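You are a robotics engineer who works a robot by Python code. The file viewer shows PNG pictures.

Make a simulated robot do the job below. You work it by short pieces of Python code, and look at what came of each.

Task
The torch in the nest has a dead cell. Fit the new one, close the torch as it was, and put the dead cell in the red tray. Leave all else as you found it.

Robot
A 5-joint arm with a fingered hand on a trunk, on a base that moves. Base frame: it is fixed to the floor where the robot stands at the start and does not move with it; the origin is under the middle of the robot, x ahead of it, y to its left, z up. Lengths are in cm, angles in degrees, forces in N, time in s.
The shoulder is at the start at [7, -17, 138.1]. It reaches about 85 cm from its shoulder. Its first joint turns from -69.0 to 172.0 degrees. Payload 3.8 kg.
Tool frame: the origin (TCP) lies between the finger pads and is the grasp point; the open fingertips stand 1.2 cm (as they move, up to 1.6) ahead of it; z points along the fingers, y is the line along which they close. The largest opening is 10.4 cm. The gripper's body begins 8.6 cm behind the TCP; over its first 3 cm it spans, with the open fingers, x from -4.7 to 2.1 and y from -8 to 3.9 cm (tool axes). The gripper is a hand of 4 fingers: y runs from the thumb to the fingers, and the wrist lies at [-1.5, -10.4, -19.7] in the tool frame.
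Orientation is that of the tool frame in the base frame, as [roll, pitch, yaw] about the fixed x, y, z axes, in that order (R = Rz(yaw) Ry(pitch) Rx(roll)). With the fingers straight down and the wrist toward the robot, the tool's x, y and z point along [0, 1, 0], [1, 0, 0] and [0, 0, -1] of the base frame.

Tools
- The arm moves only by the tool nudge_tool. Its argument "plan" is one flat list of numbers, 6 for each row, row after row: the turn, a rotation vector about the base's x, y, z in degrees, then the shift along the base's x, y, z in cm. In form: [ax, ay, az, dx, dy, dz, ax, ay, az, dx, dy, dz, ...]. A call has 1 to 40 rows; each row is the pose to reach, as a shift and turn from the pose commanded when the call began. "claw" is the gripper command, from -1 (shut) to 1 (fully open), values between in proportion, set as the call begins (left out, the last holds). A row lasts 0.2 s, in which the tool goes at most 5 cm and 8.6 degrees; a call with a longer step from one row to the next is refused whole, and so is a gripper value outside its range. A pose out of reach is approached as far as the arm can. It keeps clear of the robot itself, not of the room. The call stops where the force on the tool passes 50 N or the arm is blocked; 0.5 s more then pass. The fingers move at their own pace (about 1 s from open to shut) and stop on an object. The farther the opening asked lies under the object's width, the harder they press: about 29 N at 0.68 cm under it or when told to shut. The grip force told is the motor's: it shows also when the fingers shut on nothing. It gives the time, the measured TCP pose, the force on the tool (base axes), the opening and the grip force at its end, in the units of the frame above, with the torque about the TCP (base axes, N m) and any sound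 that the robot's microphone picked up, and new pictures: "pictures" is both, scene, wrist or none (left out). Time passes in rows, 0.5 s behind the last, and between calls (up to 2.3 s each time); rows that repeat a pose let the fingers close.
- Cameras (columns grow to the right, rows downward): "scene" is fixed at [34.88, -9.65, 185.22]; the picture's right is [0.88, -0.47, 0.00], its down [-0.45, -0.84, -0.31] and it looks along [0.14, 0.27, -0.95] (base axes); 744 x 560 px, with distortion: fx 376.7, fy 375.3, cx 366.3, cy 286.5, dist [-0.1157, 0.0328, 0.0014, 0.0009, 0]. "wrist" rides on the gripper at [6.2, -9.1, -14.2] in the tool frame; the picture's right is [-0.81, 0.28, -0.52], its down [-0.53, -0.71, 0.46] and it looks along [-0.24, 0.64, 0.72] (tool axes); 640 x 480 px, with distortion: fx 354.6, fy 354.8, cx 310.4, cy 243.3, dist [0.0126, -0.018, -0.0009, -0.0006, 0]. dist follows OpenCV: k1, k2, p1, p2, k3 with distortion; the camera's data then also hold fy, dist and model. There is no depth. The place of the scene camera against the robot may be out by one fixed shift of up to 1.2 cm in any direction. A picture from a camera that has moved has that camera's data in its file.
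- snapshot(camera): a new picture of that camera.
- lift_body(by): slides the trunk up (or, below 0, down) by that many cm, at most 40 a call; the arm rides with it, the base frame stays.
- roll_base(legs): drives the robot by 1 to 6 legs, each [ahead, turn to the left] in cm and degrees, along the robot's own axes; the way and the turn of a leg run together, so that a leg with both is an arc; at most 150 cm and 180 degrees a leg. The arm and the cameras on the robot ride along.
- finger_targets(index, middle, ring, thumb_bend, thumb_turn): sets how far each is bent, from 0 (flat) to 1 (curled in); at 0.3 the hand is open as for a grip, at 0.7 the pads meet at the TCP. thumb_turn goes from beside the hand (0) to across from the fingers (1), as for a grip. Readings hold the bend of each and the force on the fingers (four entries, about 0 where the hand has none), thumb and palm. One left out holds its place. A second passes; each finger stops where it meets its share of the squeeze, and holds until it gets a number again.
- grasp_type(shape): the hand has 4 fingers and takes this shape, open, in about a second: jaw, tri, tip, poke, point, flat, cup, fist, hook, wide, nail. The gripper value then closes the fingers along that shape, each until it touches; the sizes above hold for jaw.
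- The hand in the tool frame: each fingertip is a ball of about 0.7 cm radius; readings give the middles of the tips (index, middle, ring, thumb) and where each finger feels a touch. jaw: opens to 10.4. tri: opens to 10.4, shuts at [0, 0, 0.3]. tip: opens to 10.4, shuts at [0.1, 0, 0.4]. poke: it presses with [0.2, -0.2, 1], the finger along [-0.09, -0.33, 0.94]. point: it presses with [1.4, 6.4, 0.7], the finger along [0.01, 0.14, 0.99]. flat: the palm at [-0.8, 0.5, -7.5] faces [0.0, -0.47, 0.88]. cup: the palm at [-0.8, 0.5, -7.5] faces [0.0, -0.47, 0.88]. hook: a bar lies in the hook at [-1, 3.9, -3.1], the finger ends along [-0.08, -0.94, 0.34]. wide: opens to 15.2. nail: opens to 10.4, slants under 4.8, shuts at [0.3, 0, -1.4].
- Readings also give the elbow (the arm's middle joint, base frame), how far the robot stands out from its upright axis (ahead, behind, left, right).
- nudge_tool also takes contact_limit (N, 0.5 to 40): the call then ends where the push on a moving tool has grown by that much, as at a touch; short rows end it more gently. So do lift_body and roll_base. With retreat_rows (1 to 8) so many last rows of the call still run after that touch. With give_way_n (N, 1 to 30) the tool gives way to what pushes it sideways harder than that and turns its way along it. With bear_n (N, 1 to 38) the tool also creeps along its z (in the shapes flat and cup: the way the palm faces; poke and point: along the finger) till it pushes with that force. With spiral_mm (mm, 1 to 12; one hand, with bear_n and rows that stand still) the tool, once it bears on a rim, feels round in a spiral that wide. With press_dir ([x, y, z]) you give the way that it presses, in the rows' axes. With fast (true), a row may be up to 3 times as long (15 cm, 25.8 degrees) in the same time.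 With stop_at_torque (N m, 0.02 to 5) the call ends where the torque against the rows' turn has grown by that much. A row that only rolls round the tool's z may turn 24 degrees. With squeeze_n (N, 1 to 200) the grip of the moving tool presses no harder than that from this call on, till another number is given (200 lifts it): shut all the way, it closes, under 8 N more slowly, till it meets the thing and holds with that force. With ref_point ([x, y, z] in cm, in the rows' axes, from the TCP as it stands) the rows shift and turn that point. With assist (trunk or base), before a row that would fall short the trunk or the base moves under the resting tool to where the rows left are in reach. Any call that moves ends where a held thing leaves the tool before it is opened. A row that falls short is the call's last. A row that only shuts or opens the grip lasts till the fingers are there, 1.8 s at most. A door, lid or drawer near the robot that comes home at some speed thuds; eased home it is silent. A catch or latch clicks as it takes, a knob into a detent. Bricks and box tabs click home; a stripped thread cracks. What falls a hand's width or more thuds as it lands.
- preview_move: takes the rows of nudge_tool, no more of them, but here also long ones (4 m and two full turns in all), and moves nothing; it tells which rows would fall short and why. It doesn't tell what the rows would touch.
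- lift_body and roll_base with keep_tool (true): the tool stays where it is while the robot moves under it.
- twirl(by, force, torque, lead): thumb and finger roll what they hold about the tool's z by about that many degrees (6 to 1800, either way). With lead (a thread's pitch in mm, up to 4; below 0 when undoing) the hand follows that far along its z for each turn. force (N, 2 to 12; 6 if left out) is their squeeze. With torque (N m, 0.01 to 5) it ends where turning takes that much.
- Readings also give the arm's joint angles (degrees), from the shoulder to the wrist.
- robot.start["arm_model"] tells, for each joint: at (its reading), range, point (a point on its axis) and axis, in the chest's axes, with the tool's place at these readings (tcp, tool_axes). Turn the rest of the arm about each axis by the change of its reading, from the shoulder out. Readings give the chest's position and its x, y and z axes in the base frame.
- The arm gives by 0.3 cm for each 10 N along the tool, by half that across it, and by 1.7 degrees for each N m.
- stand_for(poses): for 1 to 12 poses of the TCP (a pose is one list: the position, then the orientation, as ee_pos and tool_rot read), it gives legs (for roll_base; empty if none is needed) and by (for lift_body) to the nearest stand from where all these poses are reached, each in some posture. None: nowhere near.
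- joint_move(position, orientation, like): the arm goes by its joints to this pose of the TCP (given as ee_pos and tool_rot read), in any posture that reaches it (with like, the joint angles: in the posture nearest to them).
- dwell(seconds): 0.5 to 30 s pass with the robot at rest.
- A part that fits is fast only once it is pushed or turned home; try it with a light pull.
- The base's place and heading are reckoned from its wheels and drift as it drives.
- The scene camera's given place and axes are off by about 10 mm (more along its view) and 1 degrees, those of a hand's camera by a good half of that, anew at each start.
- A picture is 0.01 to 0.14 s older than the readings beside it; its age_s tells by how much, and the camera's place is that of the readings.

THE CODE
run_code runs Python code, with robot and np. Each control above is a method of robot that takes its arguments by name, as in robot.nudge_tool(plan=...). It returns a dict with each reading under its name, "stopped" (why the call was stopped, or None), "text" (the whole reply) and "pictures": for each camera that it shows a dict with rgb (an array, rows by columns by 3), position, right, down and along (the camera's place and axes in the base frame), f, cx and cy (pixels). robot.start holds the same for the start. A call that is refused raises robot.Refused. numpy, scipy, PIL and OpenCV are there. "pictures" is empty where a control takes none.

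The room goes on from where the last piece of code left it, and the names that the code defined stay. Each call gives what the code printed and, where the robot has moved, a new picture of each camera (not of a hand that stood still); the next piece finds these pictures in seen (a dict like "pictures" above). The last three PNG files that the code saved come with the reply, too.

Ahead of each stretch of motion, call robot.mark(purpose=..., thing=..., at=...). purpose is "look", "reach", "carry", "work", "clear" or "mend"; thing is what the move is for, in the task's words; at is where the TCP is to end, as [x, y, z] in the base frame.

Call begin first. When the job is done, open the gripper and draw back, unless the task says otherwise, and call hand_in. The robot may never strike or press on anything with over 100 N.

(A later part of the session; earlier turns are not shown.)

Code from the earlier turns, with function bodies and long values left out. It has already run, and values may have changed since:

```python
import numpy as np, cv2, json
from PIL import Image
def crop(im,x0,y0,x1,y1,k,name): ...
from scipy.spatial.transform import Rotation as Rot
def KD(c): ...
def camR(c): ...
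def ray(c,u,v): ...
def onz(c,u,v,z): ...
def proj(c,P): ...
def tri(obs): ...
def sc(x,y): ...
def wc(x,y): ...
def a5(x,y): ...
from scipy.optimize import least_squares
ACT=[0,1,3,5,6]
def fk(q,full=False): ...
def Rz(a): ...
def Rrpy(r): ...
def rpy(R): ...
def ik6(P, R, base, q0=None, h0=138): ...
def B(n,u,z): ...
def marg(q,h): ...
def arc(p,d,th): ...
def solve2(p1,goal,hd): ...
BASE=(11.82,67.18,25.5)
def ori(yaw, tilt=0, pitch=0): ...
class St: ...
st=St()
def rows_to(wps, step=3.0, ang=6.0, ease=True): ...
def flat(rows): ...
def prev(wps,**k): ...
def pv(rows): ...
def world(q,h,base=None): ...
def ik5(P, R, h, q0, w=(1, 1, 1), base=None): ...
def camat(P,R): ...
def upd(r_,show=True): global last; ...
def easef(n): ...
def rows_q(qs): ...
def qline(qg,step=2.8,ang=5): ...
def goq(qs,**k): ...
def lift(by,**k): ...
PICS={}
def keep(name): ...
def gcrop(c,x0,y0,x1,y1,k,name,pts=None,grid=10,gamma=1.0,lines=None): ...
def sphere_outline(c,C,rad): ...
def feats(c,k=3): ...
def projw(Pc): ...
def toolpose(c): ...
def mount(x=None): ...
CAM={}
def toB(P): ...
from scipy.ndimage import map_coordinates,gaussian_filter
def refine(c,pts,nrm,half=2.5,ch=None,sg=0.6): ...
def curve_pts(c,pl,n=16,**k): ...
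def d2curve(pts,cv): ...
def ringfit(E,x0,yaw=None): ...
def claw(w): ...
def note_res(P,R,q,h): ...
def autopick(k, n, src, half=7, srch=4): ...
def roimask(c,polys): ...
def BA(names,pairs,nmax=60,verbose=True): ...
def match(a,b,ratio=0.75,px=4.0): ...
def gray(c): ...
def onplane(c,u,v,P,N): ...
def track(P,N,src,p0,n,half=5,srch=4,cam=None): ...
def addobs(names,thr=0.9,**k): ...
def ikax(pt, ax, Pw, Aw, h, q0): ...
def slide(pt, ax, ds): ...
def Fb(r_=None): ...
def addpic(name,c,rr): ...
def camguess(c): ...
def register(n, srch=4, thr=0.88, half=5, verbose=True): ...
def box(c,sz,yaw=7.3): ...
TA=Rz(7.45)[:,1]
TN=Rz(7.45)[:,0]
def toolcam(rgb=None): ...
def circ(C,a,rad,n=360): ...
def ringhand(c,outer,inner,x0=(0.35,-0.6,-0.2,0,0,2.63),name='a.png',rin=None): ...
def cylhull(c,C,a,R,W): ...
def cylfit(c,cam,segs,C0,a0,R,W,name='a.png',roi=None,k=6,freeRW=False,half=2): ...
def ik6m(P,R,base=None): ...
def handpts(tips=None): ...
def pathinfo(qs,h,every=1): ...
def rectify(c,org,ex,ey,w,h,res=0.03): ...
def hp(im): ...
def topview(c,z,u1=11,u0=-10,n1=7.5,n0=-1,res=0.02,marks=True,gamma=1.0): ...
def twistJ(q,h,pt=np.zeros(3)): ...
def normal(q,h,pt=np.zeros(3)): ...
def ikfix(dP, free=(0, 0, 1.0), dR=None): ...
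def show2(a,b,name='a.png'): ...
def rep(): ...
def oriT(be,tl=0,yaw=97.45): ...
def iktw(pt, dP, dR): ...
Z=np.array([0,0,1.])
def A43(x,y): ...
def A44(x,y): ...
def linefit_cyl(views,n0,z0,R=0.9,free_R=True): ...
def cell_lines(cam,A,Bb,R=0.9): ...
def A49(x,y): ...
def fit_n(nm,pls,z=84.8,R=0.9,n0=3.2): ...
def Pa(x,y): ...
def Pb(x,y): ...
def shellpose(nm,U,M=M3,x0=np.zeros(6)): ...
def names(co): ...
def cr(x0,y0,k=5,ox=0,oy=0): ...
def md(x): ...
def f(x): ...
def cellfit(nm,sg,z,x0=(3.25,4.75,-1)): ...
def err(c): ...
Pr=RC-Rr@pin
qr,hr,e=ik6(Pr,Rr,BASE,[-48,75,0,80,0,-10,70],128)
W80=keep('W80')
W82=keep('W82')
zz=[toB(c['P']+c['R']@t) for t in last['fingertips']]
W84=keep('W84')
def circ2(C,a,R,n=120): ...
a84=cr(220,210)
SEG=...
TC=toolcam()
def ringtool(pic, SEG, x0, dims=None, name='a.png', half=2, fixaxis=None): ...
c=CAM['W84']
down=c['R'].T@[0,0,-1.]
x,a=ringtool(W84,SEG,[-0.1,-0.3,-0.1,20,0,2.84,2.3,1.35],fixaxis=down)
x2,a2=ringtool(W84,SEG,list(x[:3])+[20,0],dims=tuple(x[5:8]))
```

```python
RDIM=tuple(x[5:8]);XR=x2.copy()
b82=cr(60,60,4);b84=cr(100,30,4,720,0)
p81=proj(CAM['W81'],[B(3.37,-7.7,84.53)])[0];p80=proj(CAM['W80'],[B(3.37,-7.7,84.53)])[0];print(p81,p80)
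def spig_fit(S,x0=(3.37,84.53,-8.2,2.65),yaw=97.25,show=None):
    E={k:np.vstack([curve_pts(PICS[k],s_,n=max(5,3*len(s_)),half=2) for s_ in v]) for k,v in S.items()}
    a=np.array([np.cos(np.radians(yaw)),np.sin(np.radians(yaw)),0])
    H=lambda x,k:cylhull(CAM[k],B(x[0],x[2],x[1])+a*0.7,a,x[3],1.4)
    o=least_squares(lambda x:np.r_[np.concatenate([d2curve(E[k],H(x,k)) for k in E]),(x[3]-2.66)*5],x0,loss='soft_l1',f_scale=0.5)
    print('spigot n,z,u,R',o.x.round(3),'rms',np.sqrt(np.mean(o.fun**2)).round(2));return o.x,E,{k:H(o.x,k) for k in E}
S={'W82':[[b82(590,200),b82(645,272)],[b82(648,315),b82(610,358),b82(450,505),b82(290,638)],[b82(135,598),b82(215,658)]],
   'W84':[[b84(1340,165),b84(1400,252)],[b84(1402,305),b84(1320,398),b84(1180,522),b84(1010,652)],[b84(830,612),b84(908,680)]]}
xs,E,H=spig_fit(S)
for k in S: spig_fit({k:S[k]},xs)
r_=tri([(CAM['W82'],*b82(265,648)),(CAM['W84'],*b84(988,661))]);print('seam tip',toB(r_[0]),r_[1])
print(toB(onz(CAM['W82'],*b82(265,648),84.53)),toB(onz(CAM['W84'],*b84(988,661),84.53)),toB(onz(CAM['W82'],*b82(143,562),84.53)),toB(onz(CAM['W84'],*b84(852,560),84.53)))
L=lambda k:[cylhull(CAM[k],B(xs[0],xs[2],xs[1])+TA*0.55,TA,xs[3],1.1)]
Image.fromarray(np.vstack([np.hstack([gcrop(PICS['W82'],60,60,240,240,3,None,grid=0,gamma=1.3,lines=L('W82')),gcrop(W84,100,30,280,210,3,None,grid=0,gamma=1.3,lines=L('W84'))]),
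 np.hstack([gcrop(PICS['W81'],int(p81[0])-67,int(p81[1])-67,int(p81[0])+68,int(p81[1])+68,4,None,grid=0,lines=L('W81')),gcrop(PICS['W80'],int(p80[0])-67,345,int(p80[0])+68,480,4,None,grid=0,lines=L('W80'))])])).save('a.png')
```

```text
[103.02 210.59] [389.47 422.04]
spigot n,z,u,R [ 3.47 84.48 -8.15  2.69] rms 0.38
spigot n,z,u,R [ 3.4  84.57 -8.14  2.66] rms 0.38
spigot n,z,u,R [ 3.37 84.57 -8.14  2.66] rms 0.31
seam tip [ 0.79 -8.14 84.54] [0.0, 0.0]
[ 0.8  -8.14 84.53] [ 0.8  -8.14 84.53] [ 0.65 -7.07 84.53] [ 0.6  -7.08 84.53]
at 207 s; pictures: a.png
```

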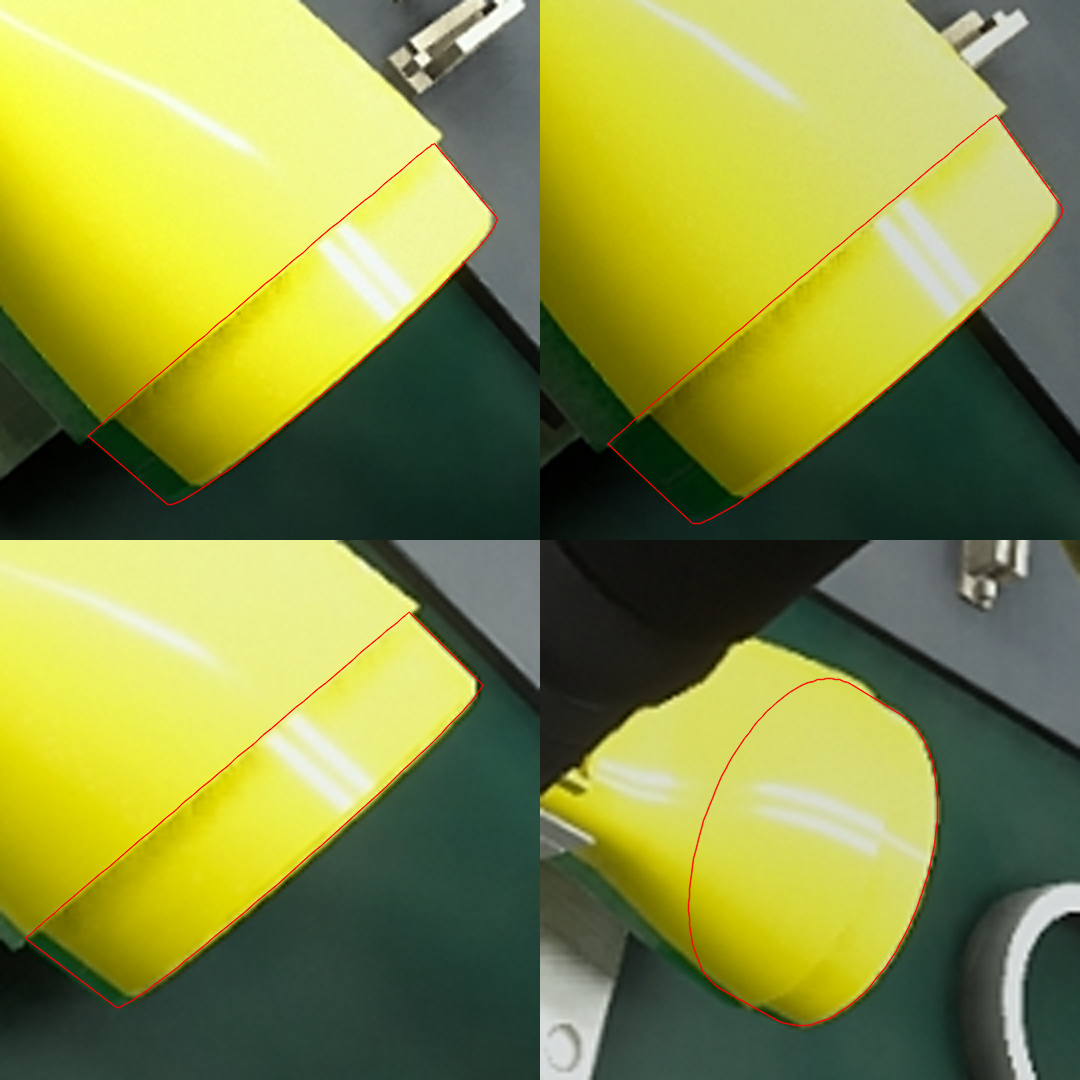

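```python
def ringgeom(x):
    a=np.array([np.sin(np.radians(x[3])),np.sin(np.radians(x[4])),np.cos(np.radians(x[3]))]);a/=np.linalg.norm(a)
    return x[:3]+a*1.3,a
prr,ar=ringgeom(np.r_[-0.12,-0.32,-0.03,19.8,0.15])
SP=B(3.42,-8.16,84.53)
Rh=oriT(90-19.8-3.0,0,97.4);Ph=SP-TA*0.7-Rh@prr
qh,hh,e=ik6(Ph,Rh,BASE,[-31,70,0,41,0,83,134],117);print(qh[ACT],hh,e,toB(Ph),normal(qh,hh,prr))
qs=qline(qh,step=3,ang=6.5);pathinfo(qs,st.h+3)
for q in qs:
    p,R=world(q,st.h+3);w=toB(p+circ2(prr,ar,2.86,24)@R.T);print('ring umax %.1f zmin %.1f'%(w[:,1].max(),w[:,2].min()),end=' | ')
print(robot.preview_move(plan=flat(rows_q(qs)))['text'][:200])
```

```text
[-31.6   73.06  37.92  84.5  134.77] 114.81202551984721 6.394434073315326e-11 [  3.75 -10.08  84.7 ] [-1.02  1.28  1.   -0.4  -0.04 -0.66]
tcp [  4.9 -16.9  84.4] cam [-4.8 -7.3 96.1] body zmin 91.8 tips zmin 84.1 elbow [-24. -11. 125.]
tcp [  5.7 -16.4  84.6] cam [-4.2 -7.7 96.8] body zmin 92.2 tips zmin 84.2 elbow [-24. -11. 125.]
tcp [  6.5 -15.7  85.1] cam [-3.7 -8.2 97.9] body zmin 92.8 tips zmin 84.6 elbow [-24. -11. 125.]
tcp [  7.3 -15.   85.9] cam [-3.1 -9.  99.2] body zmin 93.5 tips zmin 85.3 elbow [-24. -11. 125.]
tcp [  8.  -14.1  87. ] cam [ -2.7  -9.8 100.8] body zmin 93.8 tips zmin 86.3 elbow [-24. -11. 125.]
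tcp [  8.4 -13.2  88.5] cam [ -2.5 -10.9 102.6] body zmin 94.3 tips zmin 87.8 elbow [-24. -10. 125.]
tcp [  8.6 -12.4  90.3] cam [ -2.5 -12.2 104.5] body zmin 95.0 tips zmin 89.6 elbow [-23. -10. 124.]
tcp [  8.4 -11.7  92.4] cam [ -2.7 -13.6 106.4] body zmin 95.9 tips zmin 91.7 elbow [-23. -10. 124.]
tcp [  7.9 -11.1  94.5] cam [ -3.  -15.  108.3] body zmin 97.0 tips zmin 93.9 elbow [-23. -10. 124.]
tcp [  7.2 -10.7  96.7] cam [ -3.4 -16.5 110. ] body zmin 98.2 tips zmin 96.2 elbow [-23. -10. 124.]
tcp [  6.3 -10.4  98.8] cam [ -4.  -17.9 111.5] body zmin 99.4 tips zmin 98.4 elbow [-23. -10. 124.]
tcp [  5.3 -10.2 100.6] cam [ -4.5 -19.1 112.7] body zmin 100.5 tips zmin 100.3 elbow [-23. -10. 123.]
tcp [  4.4 -10.1 102. ] cam [ -4.9 -20.1 113.7] body zmin 101.4 tips zmin 101.9 elbow [-23. -10. 123.]
tcp [  3.8 -10.1 103.1] cam [ -5.3 -20.8 114.3] body zmin 102.1 tips zmin 103.0 elbow [-23. -10. 123.]
ring umax -14.1 zmin 83.0 | ring umax -13.5 zmin 83.0 | ring umax -12.8 zmin 83.1 | ring umax -12.0 zmin 83.6 | ring umax -11.1 zmin 84.5 | ring umax -10.3 zmin 85.7 | ring umax -9.6 zmin 87.3 | ring umax -9.0 zmin 89.2 | ring umax -8.7 zmin 91.3 | ring umax -8.5 zmin 93.5 | ring umax -8.4 zmin 95.6 | ring umax -8.5 zmin 97.4 | ring umax -8.6 zmin 99.0 | ring umax -8.7 zmin 100.1 | every row is in reach
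fingertips at the last pose, as now bent (base frame): [[66.1, 28.1, 100.0], [63.5, 21.8, 101.5], [63.5, 20.4, 100.3], [59.6, 27.1, 100.0]]
at 207 s; pictures: scene, wrist
```

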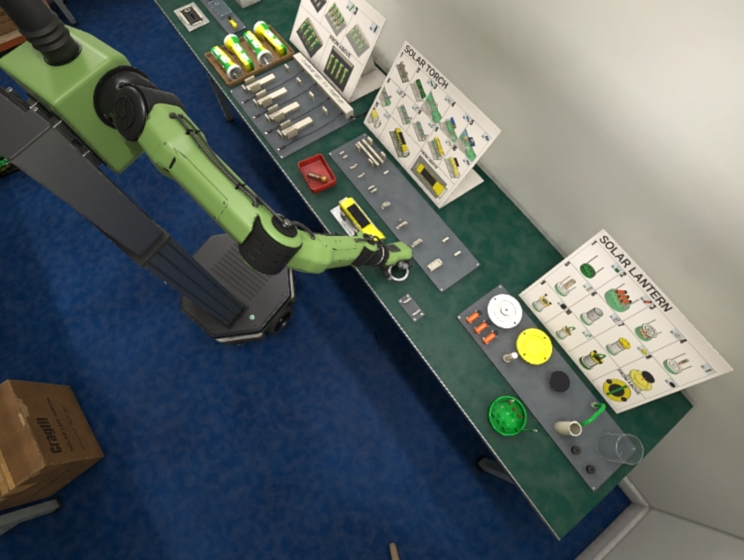

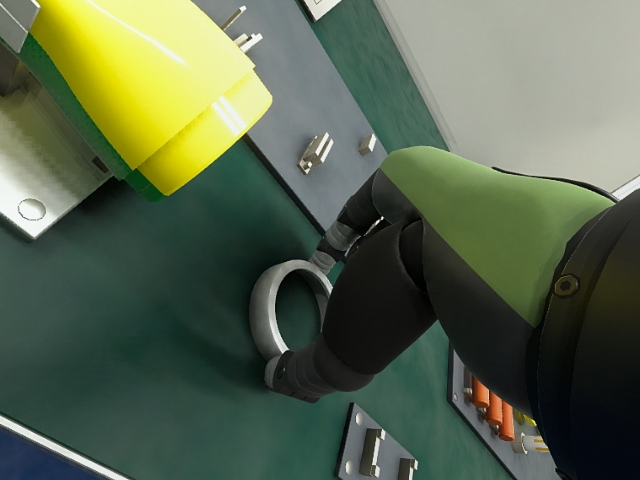

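```python
robot.mark(purpose="carry",thing="ring onto the head of the torch",at=[float(x) for x in Ph.round(1)])
lift(2.6)
goq(qline(qh,step=3,ang=6.5));rep()
lift(Ph[2]+6.3-st.P[2]);rep()
W85=keep('W85');c=register('W85')
m=dict(lip=circ2(XR[:3],ar,RDIM[1]),fo=circ2(XR[:3],ar,RDIM[0]),ro=circ2(XR[:3]+ar*RDIM[2],ar,RDIM[0]))
gcrop(W85,220,210,380,390,5,'a.png',lines=[proj(TC,v) for v in m.values()],gamma=0.8,grid=20)
Image.fromarray(cv2.resize(W85['rgb'],None,fx=2,fy=2,interpolation=cv2.INTER_CUBIC)).save('b.png')
```

```text
t 207.9 pos [64.74, 20.22, 83.91] rot [-179.9, 19.7, 99.7] F [-0.7, 0.3, -0.6] T [0.0, 0.05, 0.0] w 5.05 gf 11.8 h 132.93 q [-49.   75.2  80.5 -16.5  75. ] stop None
    touch: [[-0.07, 2.6, 0.37], -, -, [-0.02, -3.15, 0.29]]
t 211.3 pos [63.21, 27.21, 102.68] rot [178.8, -66.9, 98.6] F [0.7, -0.4, 0.2] T [0.01, -0.02, -0.02] w 4.94 gf 11.9 h 132.85 q [-31.5  73.   37.8  84.5 134.2] stop None
    touch: [[0.09, 2.65, 0.47], -, -, [-0.2, -3.06, 0.28]] | joints allow a turn about the tool's z of: [0.0, 0.0]
   tips [[0.02, 2.93, 0.37], [-0.88, -0.22, -5.75], [-2.55, -0.35, -6.62], [-0.05, -3.58, 0.3]] [11.9, 0.0, 0.1, 0.0, 11.8, 0.0] F n,u,z [ 0.6 -0.5  0.2] T n,u,z [ 0.01 -0.02 -0.02]
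t 213.2 pos [63.16, 27.33, 91.08] rot [179.6, -67.0, 97.8] F [-1.0, -0.2, 0.6] T [-0.03, 0.0, -0.02] w 4.98 gf 12.1 h 121.22 q [-31.7  73.2  37.9  84.5 134.6] stop None
    touch: [[-0.04, 2.6, 0.46], -, -, [-0.01, -3.12, 0.21]]
   tips [[0.02, 2.93, 0.37], [-0.88, -0.22, -5.75], [-2.55, -0.35, -6.62], [0.02, -3.64, 0.29]] [11.5, 0.1, 0.1, 0.0, 11.6, 0.0] F n,u,z [-1.  -0.1  0.6] T n,u,z [-0.03  0.   -0.02]
W85 64 med 0.15 d [ 0.08 -0.02 -0.09 -0.08  0.06 -0.05] TCP [  3.8  -10.22  90.98] [179.94 -66.92  97.51]
at 213 s; pictures: scene, wrist, a.png, b.png
```

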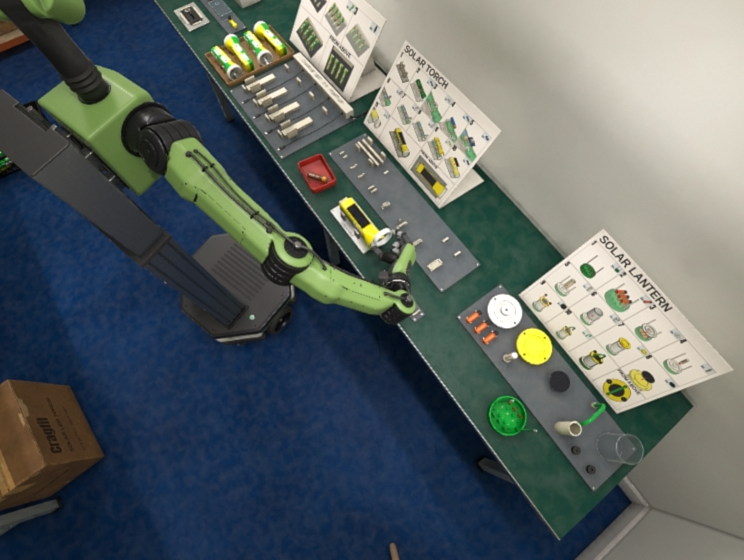

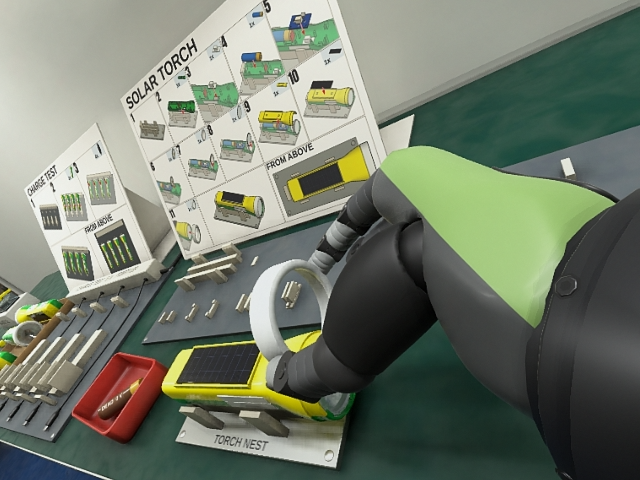

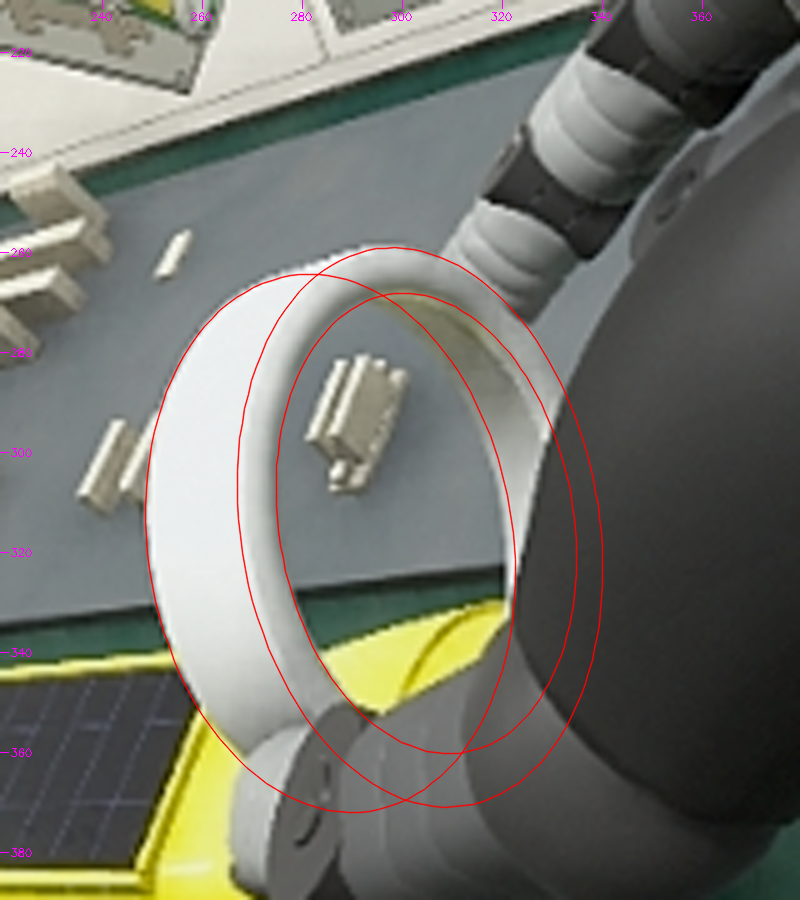

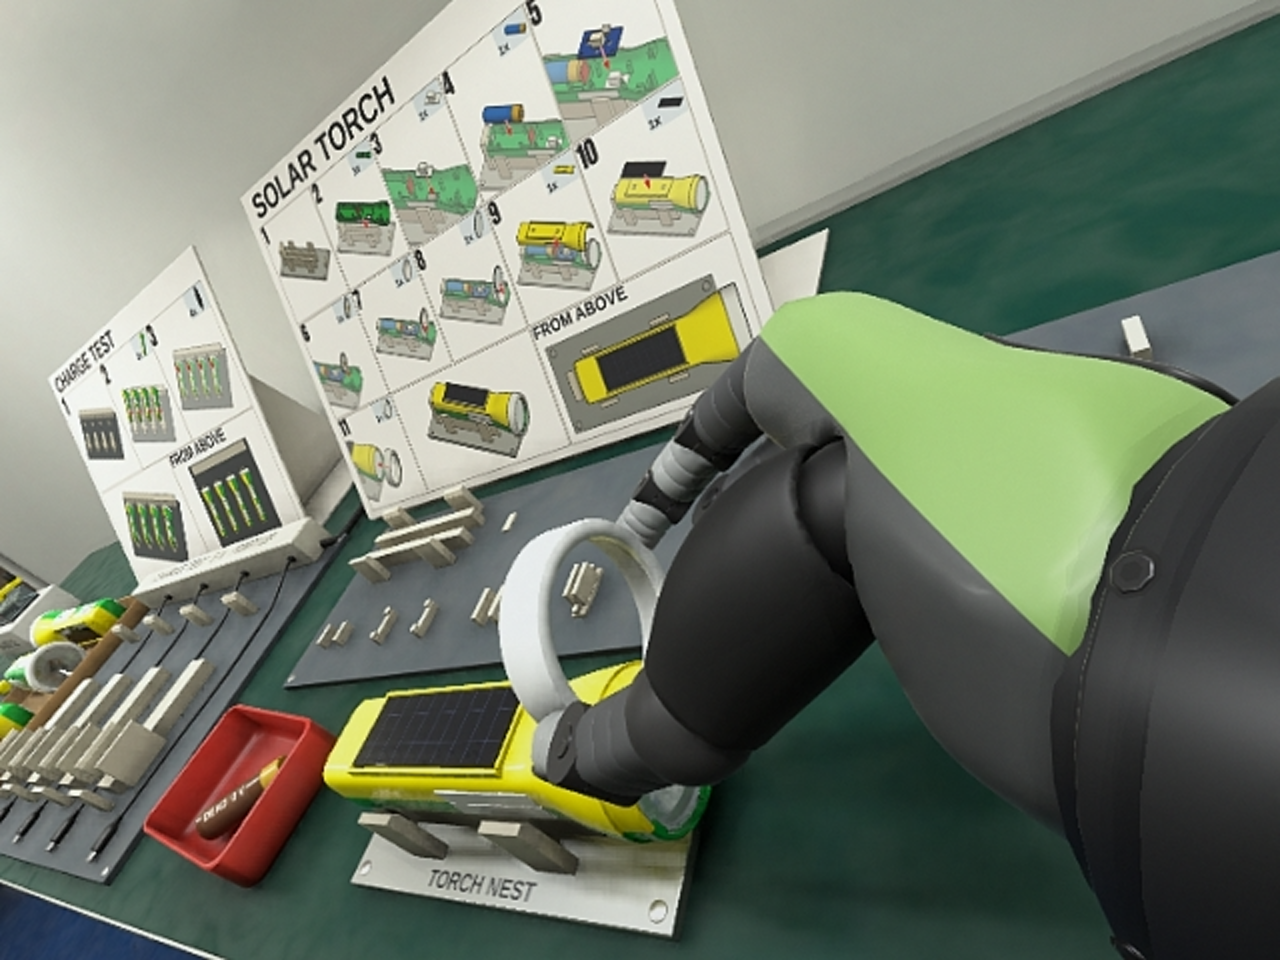

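```python
def ringerr(c,x=None):
    p_,a_=(prr,ar) if x is None else ringgeom(x)
    d=c['P']+c['R']@p_-SP;A=c['R']@a_
    print('ring rear vs spigot front n,u,z',np.array([d@TN,d@TA,d[2]]).round(2),'axis yaw %.1f pitch %.1f'%(np.degrees(A@TN),np.degrees(A[2])));return d,A
d,A=ringerr(CAM['W85'])
lift(-d[2],contact_limit=4);rep()
W86=keep('W86');c=register('W86');ringerr(c)
def ringpic(pic,c,name):
    gcrop(pic,190,220,370,400,6,name,lines=[proj(TC,m['ro']),proj(c,circ2(SP,TA,2.66)),proj(c,circ2(SP+TA*1.09,TA,2.82))],gamma=0.8,grid=20)
ringpic(W86,c,'a.png');gcrop(W86,190,220,370,400,6,'b.png',gamma=0.8,grid=20)
```

```text
ring rear vs spigot front n,u,z [ 0.04 -0.84  6.27] axis yaw 0.1 pitch -3.3
t 217.8 pos [63.12, 27.37, 84.81] rot [179.6, -67.1, 97.9] F [-0.6, -0.2, -0.3] T [0.01, 0.02, 0.01] w 4.98 gf 12.0 h 114.9 q [-31.7  73.2  37.9  84.6 134.6] stop None
    touch: [[0.02, 2.57, 0.45], -, -, [-0.08, -3.13, 0.33]]
   tips [[0.02, 2.93, 0.37], [-0.88, -0.22, -5.75], [-2.55, -0.35, -6.62], [0.02, -3.64, 0.29]] [11.4, 0.0, 0.0, 0.0, 11.5, 0.0] F n,u,z [-0.6 -0.1 -0.3] T n,u,z [0.01 0.02 0.01]
W86 70 med 0.15 d [ 0.    0.03 -0.12 -0.06  0.08 -0.06] TCP [  3.77 -10.21  84.65] [179.97 -66.99  97.54]
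ring rear vs spigot front n,u,z [ 0.01 -0.83 -0.05] axis yaw 0.1 pitch -3.2
at 218 s; pictures: scene, wrist, a.png, b.png
```

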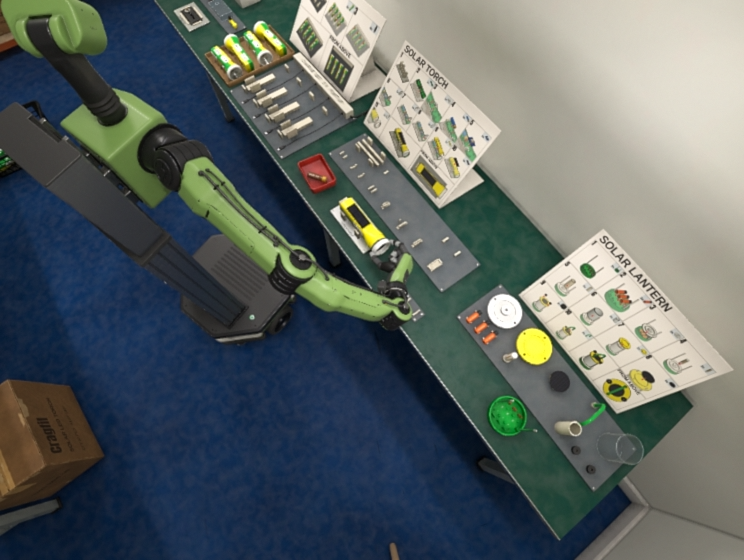

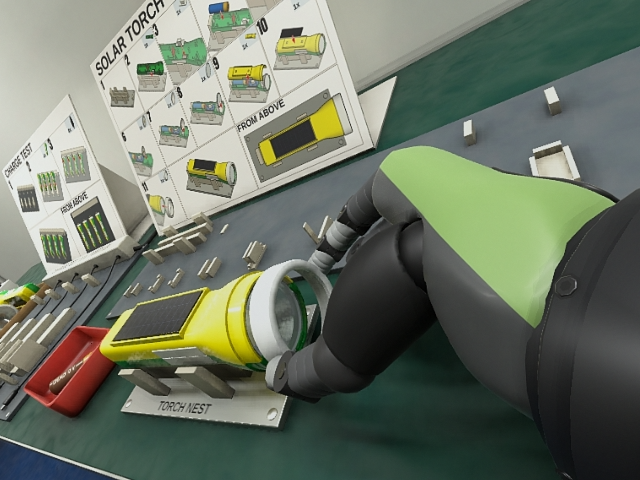

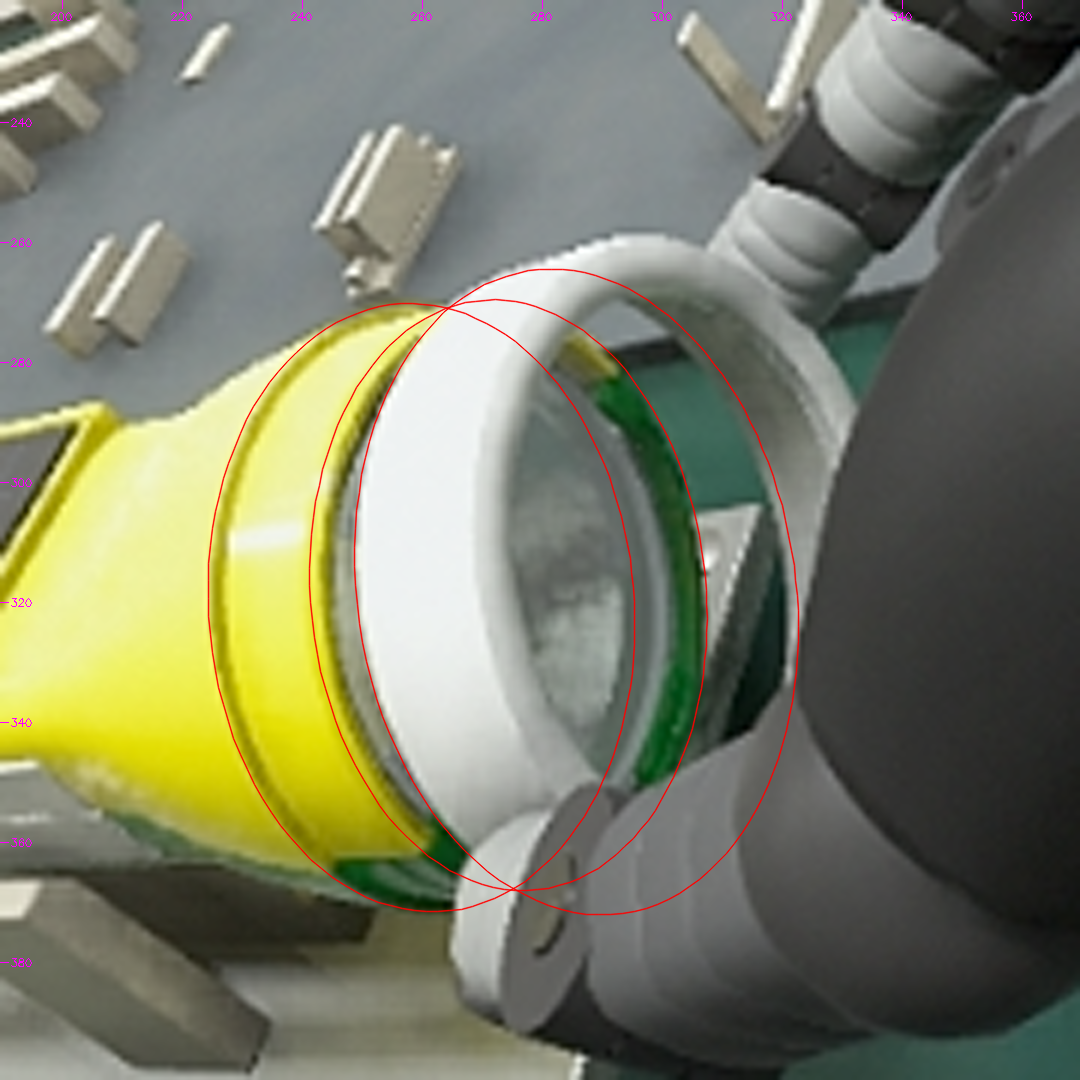

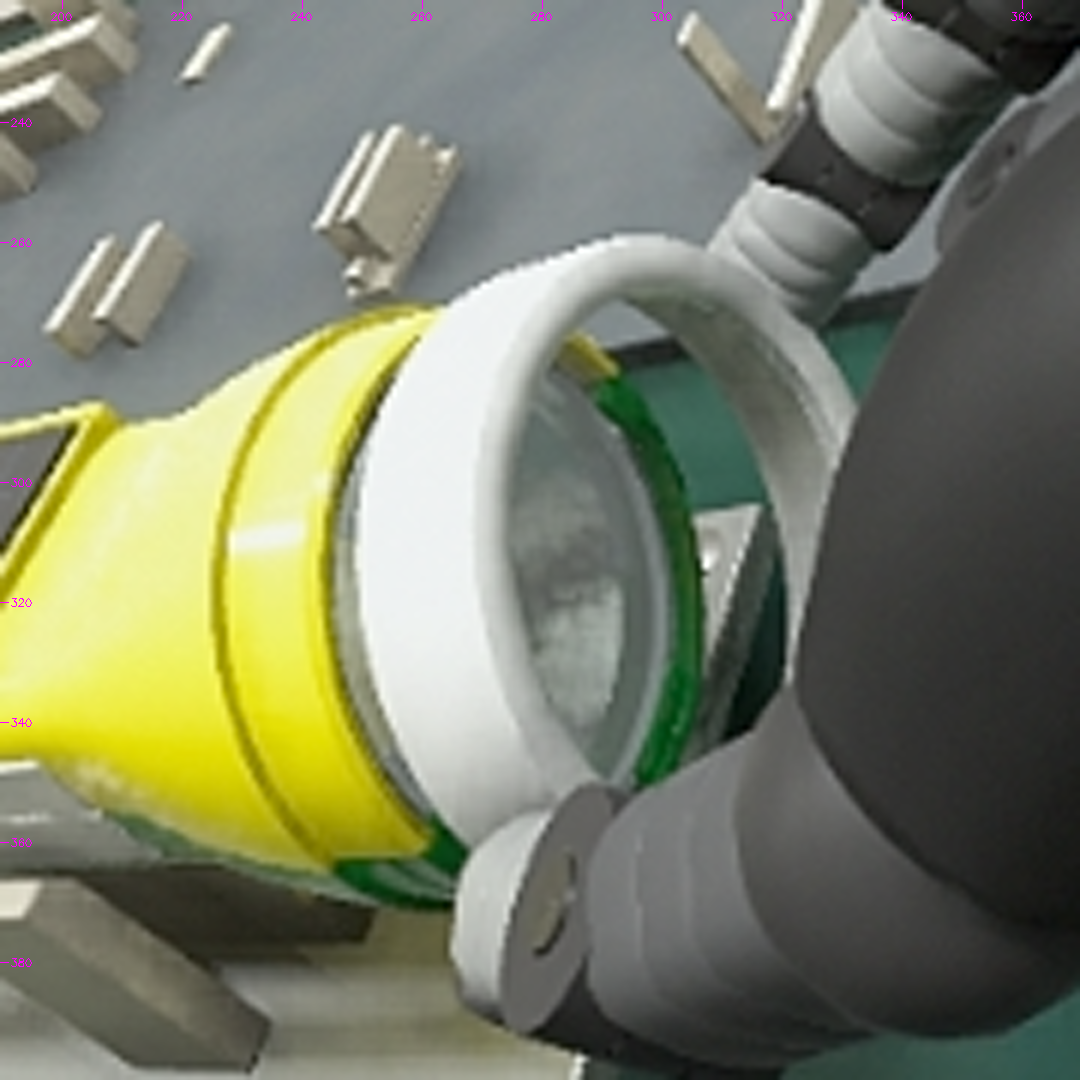

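```python
def advance(ds,pt=None,ax=None):
    # shift the ring's point by each of ds; its yaw and roll are kept, the pitch is left to the arm
    pt=prr if pt is None else pt
    p0,R0_=world(st.q,st.h);P0=p0+R0_@pt;q=st.q.copy();out=[]
    for d in ds:
        def f(x):
            q_=np.zeros(7);q_[ACT]=x;p,R=world(q_,st.h);w=Rot.from_matrix(R@R0_.T).as_rotvec()
            return np.r_[p+R@pt-P0-d,w[2]*30,w@TA*30]
        o=least_squares(f,q[ACT],xtol=1e-12,ftol=1e-12);assert np.linalg.norm(o.fun)<0.02
        q=np.zeros(7);q[ACT]=o.x;out.append(q)
    w=Rot.from_matrix(world(q,st.h)[1]@R0_.T).as_rotvec(degrees=True);print('pitch change',round(w@TN,2))
    return out
robot.mark(purpose="work",thing="ring, pushed home on the head",at=[float(x) for x in (st.P+TA*2.0).round(1)])
qs=advance([TA*d+Z*0.05*min(1,d/0.5) for d in(0.2,0.45,0.7,0.9,1.1,1.3)])
goq(qs,contact_limit=5);rep()
W87=keep('W87');c=register('W87');ringerr(c)
ringpic(W87,c,'a.png')
```

```text
pitch change 4.31
t 219.8 pos [62.92, 28.33, 84.7] rot [-179.9, -70.7, 97.7] F [0.1, -2.7, -0.1] T [0.0, 0.02, 0.07] w 4.98 gf 12.2 h 114.88 q [-30.3  71.8  38.7  85.5 136.4] stop stopped in row 6: the force on the tool changed by as much as was asked; the commanded pose now lies on the row's line, as far along as the tool got
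    touch: [[-0.01, 2.57, 0.42], -, -, [-0.12, -3.1, 0.3]] | joints allow a turn about the tool's z of: [0.0, 0.0] | stopped in row 6: the force on the tool changed by as much as was asked; the commanded pose now lies on the row's line, as far along as the tool got
   tips [[0.02, 2.93, 0.37], [-0.88, -0.22, -5.75], [-2.55, -0.35, -6.62], [-0.07, -3.62, 0.28]] [11.9, 0.1, 0.0, 0.0, 12.1, 0.1] F n,u,z [-0.3 -2.7 -0.1] T n,u,z [0.   0.02 0.07]
W87 75 med 0.16 d [ 0.02 -0.01 -0.08 -0.12  0.04 -0.11] TCP [ 3.74 -9.27 84.68] [-179.71  -70.55   97.4 ]
ring rear vs spigot front n,u,z [-0.01  0.12  0.06] axis yaw -0.1 pitch 0.3
at 220 s; pictures: scene, wrist, a.png
```

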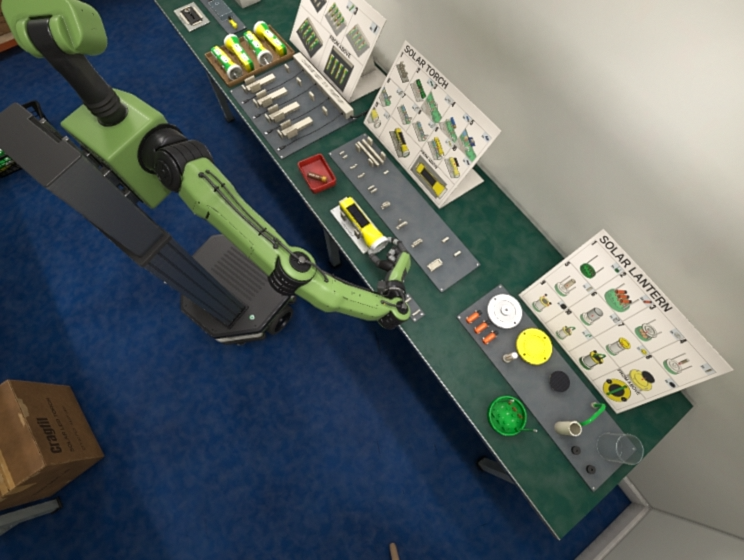

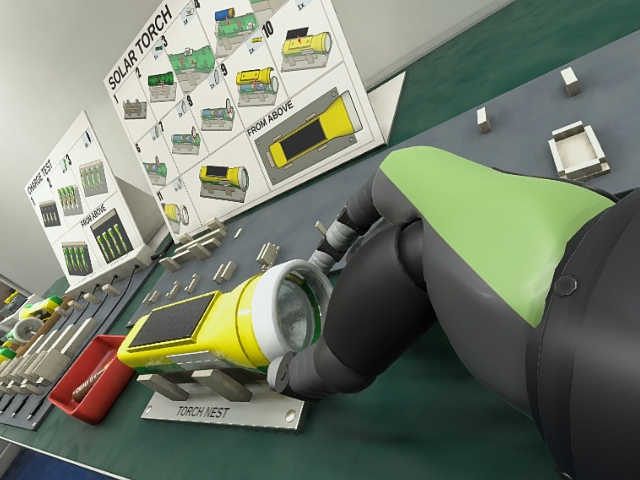

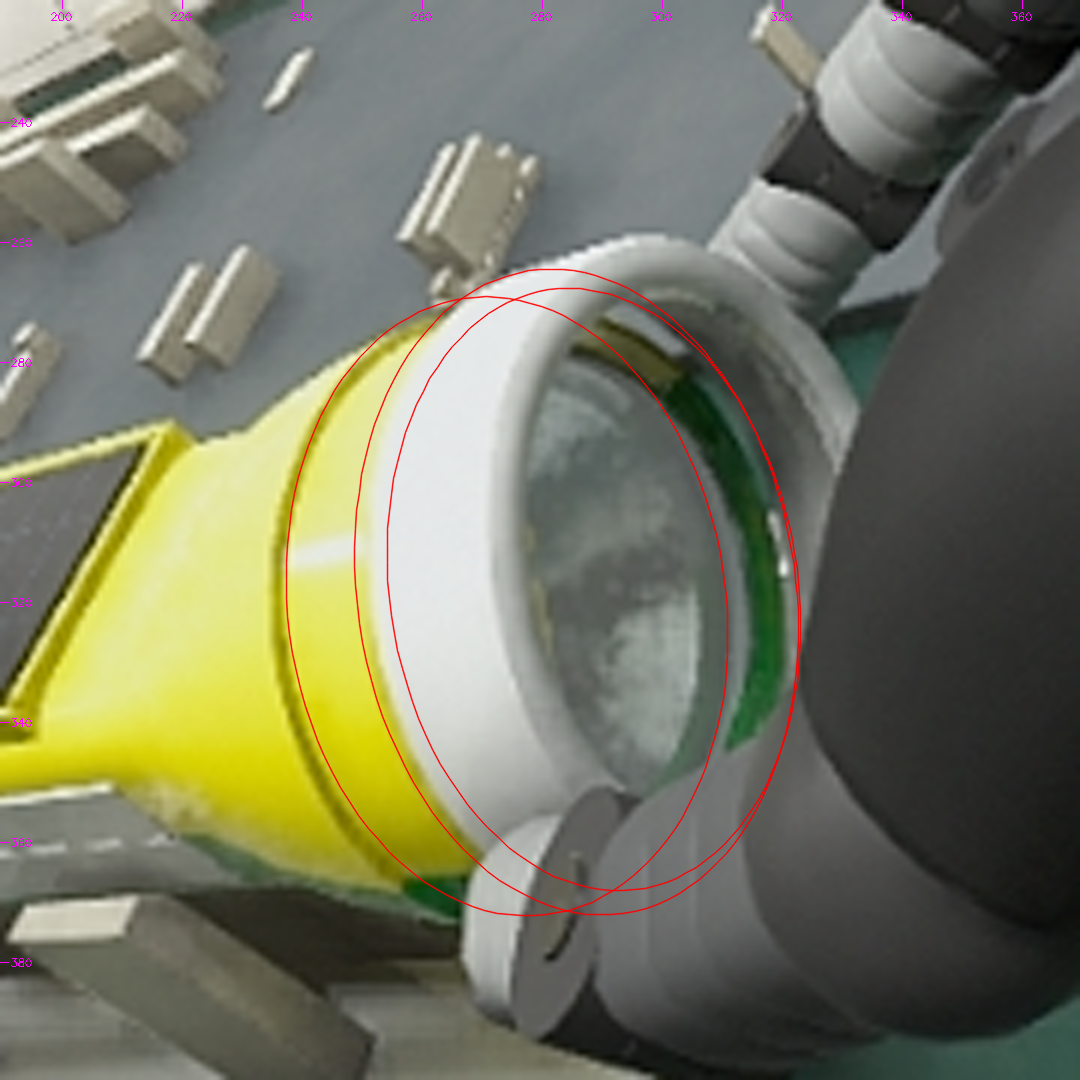

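```python
gcrop(W87,190,220,370,400,6,'b.png',gamma=0.8,grid=20)
Image.fromarray(np.vstack([topview(CAM[k],86.35,u1=10,u0=-10,n1=7.5,n0=-1,res=0.0167,gamma=0.7) for k in('W86','W87')])).save('c.png')
```

```text
at 220 s; pictures: b.png, c.png
```

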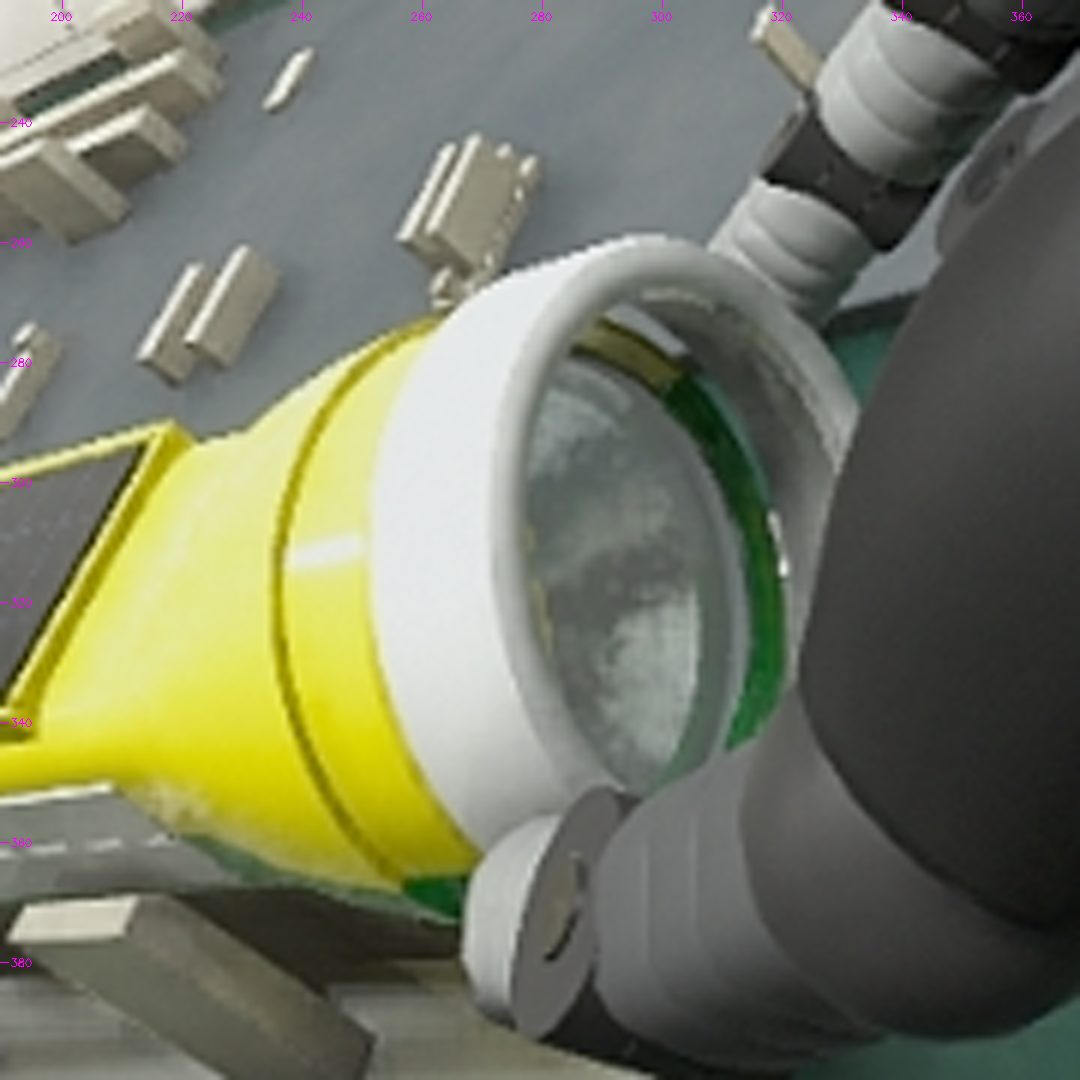

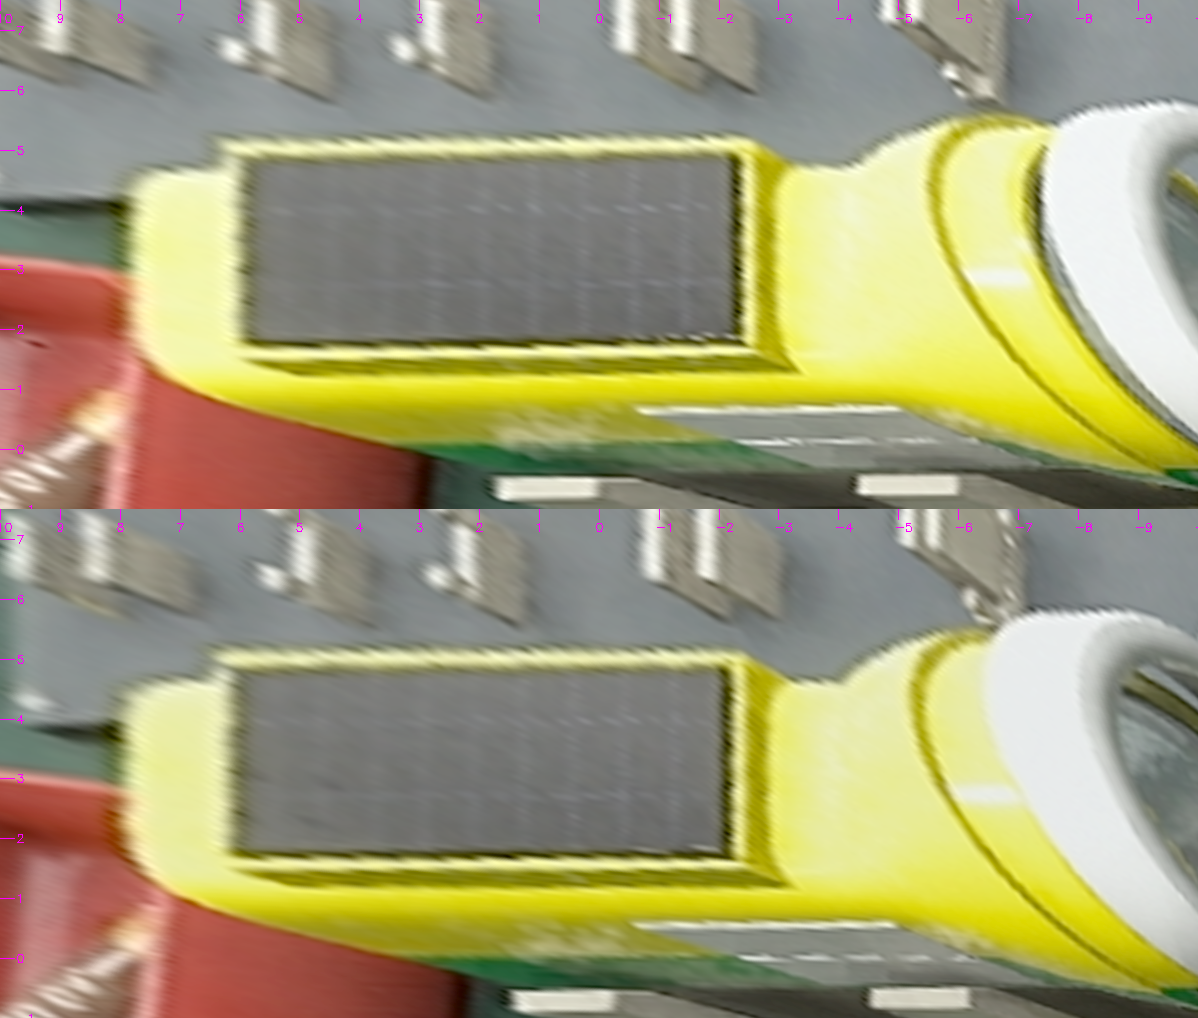

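```python
g6=cr(190,220,6)
def headfit(nm,step,inner,seam_n,seam_f,outer,name):
    c=CAM[nm];pic=PICS[nm]
    # step: dark line between body and spigot; inner: inner edge of the spigot's front; outer: its outer edge
    pl=np.array([g6(*p) for p in step]);d=np.r_[0,np.cumsum(np.linalg.norm(np.diff(pl,axis=0),axis=1))]
    from scipy.interpolate import interp1d
    F=interp1d(d,pl,axis=0,kind='quadratic');t=np.linspace(.03*d[-1],.97*d[-1],20);Tn=F(t+.01)-F(t-.01);Tn/=np.linalg.norm(Tn,axis=1)[:,None]
    g=gaussian_filter(pic['rgb'].astype(float)[...,1],0.5);Es=[]
    for p,tt in zip(F(t),Tn):
        s_=np.arange(-2,2.01,.1);xy=p+np.outer(s_,[-tt[1],tt[0]]);Es.append(xy[np.argmin(map_coordinates(g,[xy[:,1],xy[:,0]],order=3))])
    Es=np.array(Es);Ei=curve_pts(pic,[g6(*p) for p in inner],n=14,half=1.5)
    sn=np.array(g6(*seam_n));sf=np.array(g6(*seam_f))
    def md(x):
        C=SP+TN*x[0]+TA*x[1]+Z*x[2];return C,circ2(C+TA*1.09,TA,x[3]),circ2(C,TA,x[4])
    def f(x,fix=None):
        C,a_,b_=md(x)
        return np.r_[d2curve(Es,proj(c,a_)),d2curve(Ei,proj(c,b_)),(proj(c,[C+TA*1.09-TN*x[3]])[0]-sn)*0.7,(proj(c,[C+TN*(x[4]+0.11)])[0]-sf)*0.7,(x[3]-HD[0])*HD[2],(x[4]-HD[1])*HD[2]]
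    o=least_squares(f,[0,0,0,2.74,2.4],loss='soft_l1',f_scale=0.5);print(nm,'head n,u,z,Rstep,Rin',o.x.round(3),np.sqrt(np.mean(o.fun**2)).round(2))
    C,a_,b_=md(o.x);return o.x,gcrop(pic,220,250,340,385,5,None,pts=np.vstack([Es,Ei]),lines=[proj(c,a_),proj(c,b_)],gamma=0.8,grid=0)
HD=(2.74,2.4,10)
h86,i1=headfit('W86',[(400,313),(320,345),(250,440),(218,580),(240,730),(315,850)],[(600,405),(645,470),(668,580),(665,680),(638,760)],(330,860),(607,383),None,None)
HD=(h86[3],h86[4],100)
h87,i2=headfit('W87',[(425,325),(360,360),(300,450),(277,590),(305,740),(385,868)],[(668,402),(715,475),(745,570),(750,660),(732,725)],(400,880),(675,382),None,None)
Image.fromarray(np.hstack([i1,i2])).save('b.png')
SEG87=dict(lip=[[g6(615,770),g6(555,680),g6(527,540),g6(537,400),g6(575,335)],[g6(740,310),g6(800,380),g6(832,445)]],
 fo=[[g6(610,238),g6(655,233),g6(700,245)],[g6(825,340),g6(852,395)]],
 ro=[[g6(468,845),g6(410,750),g6(372,580),g6(380,440),g6(430,330),g6(490,283)]])
x87,a87=ringtool(W87,SEG87,XR,dims=RDIM,half=1.5);ringerr(CAM['W87'],x87)
```

```text
W86 head n,u,z,Rstep,Rin [ 0.79  1.24 -0.97  2.94  2.36] 0.67
W87 head n,u,z,Rstep,Rin [ 0.6   1.3  -0.85  2.94  2.36] 0.69
front centre [-0.27  0.02  0.4 ] rear dir [0.34 0.01 0.94] pitch 19.62 side 0.73 [] rms 0.83
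ring rear vs spigot front n,u,z [ 0.33  0.47 -0.23] axis yaw 0.5 pitch 0.2
at 220 s; pictures: b.png, a.png
```

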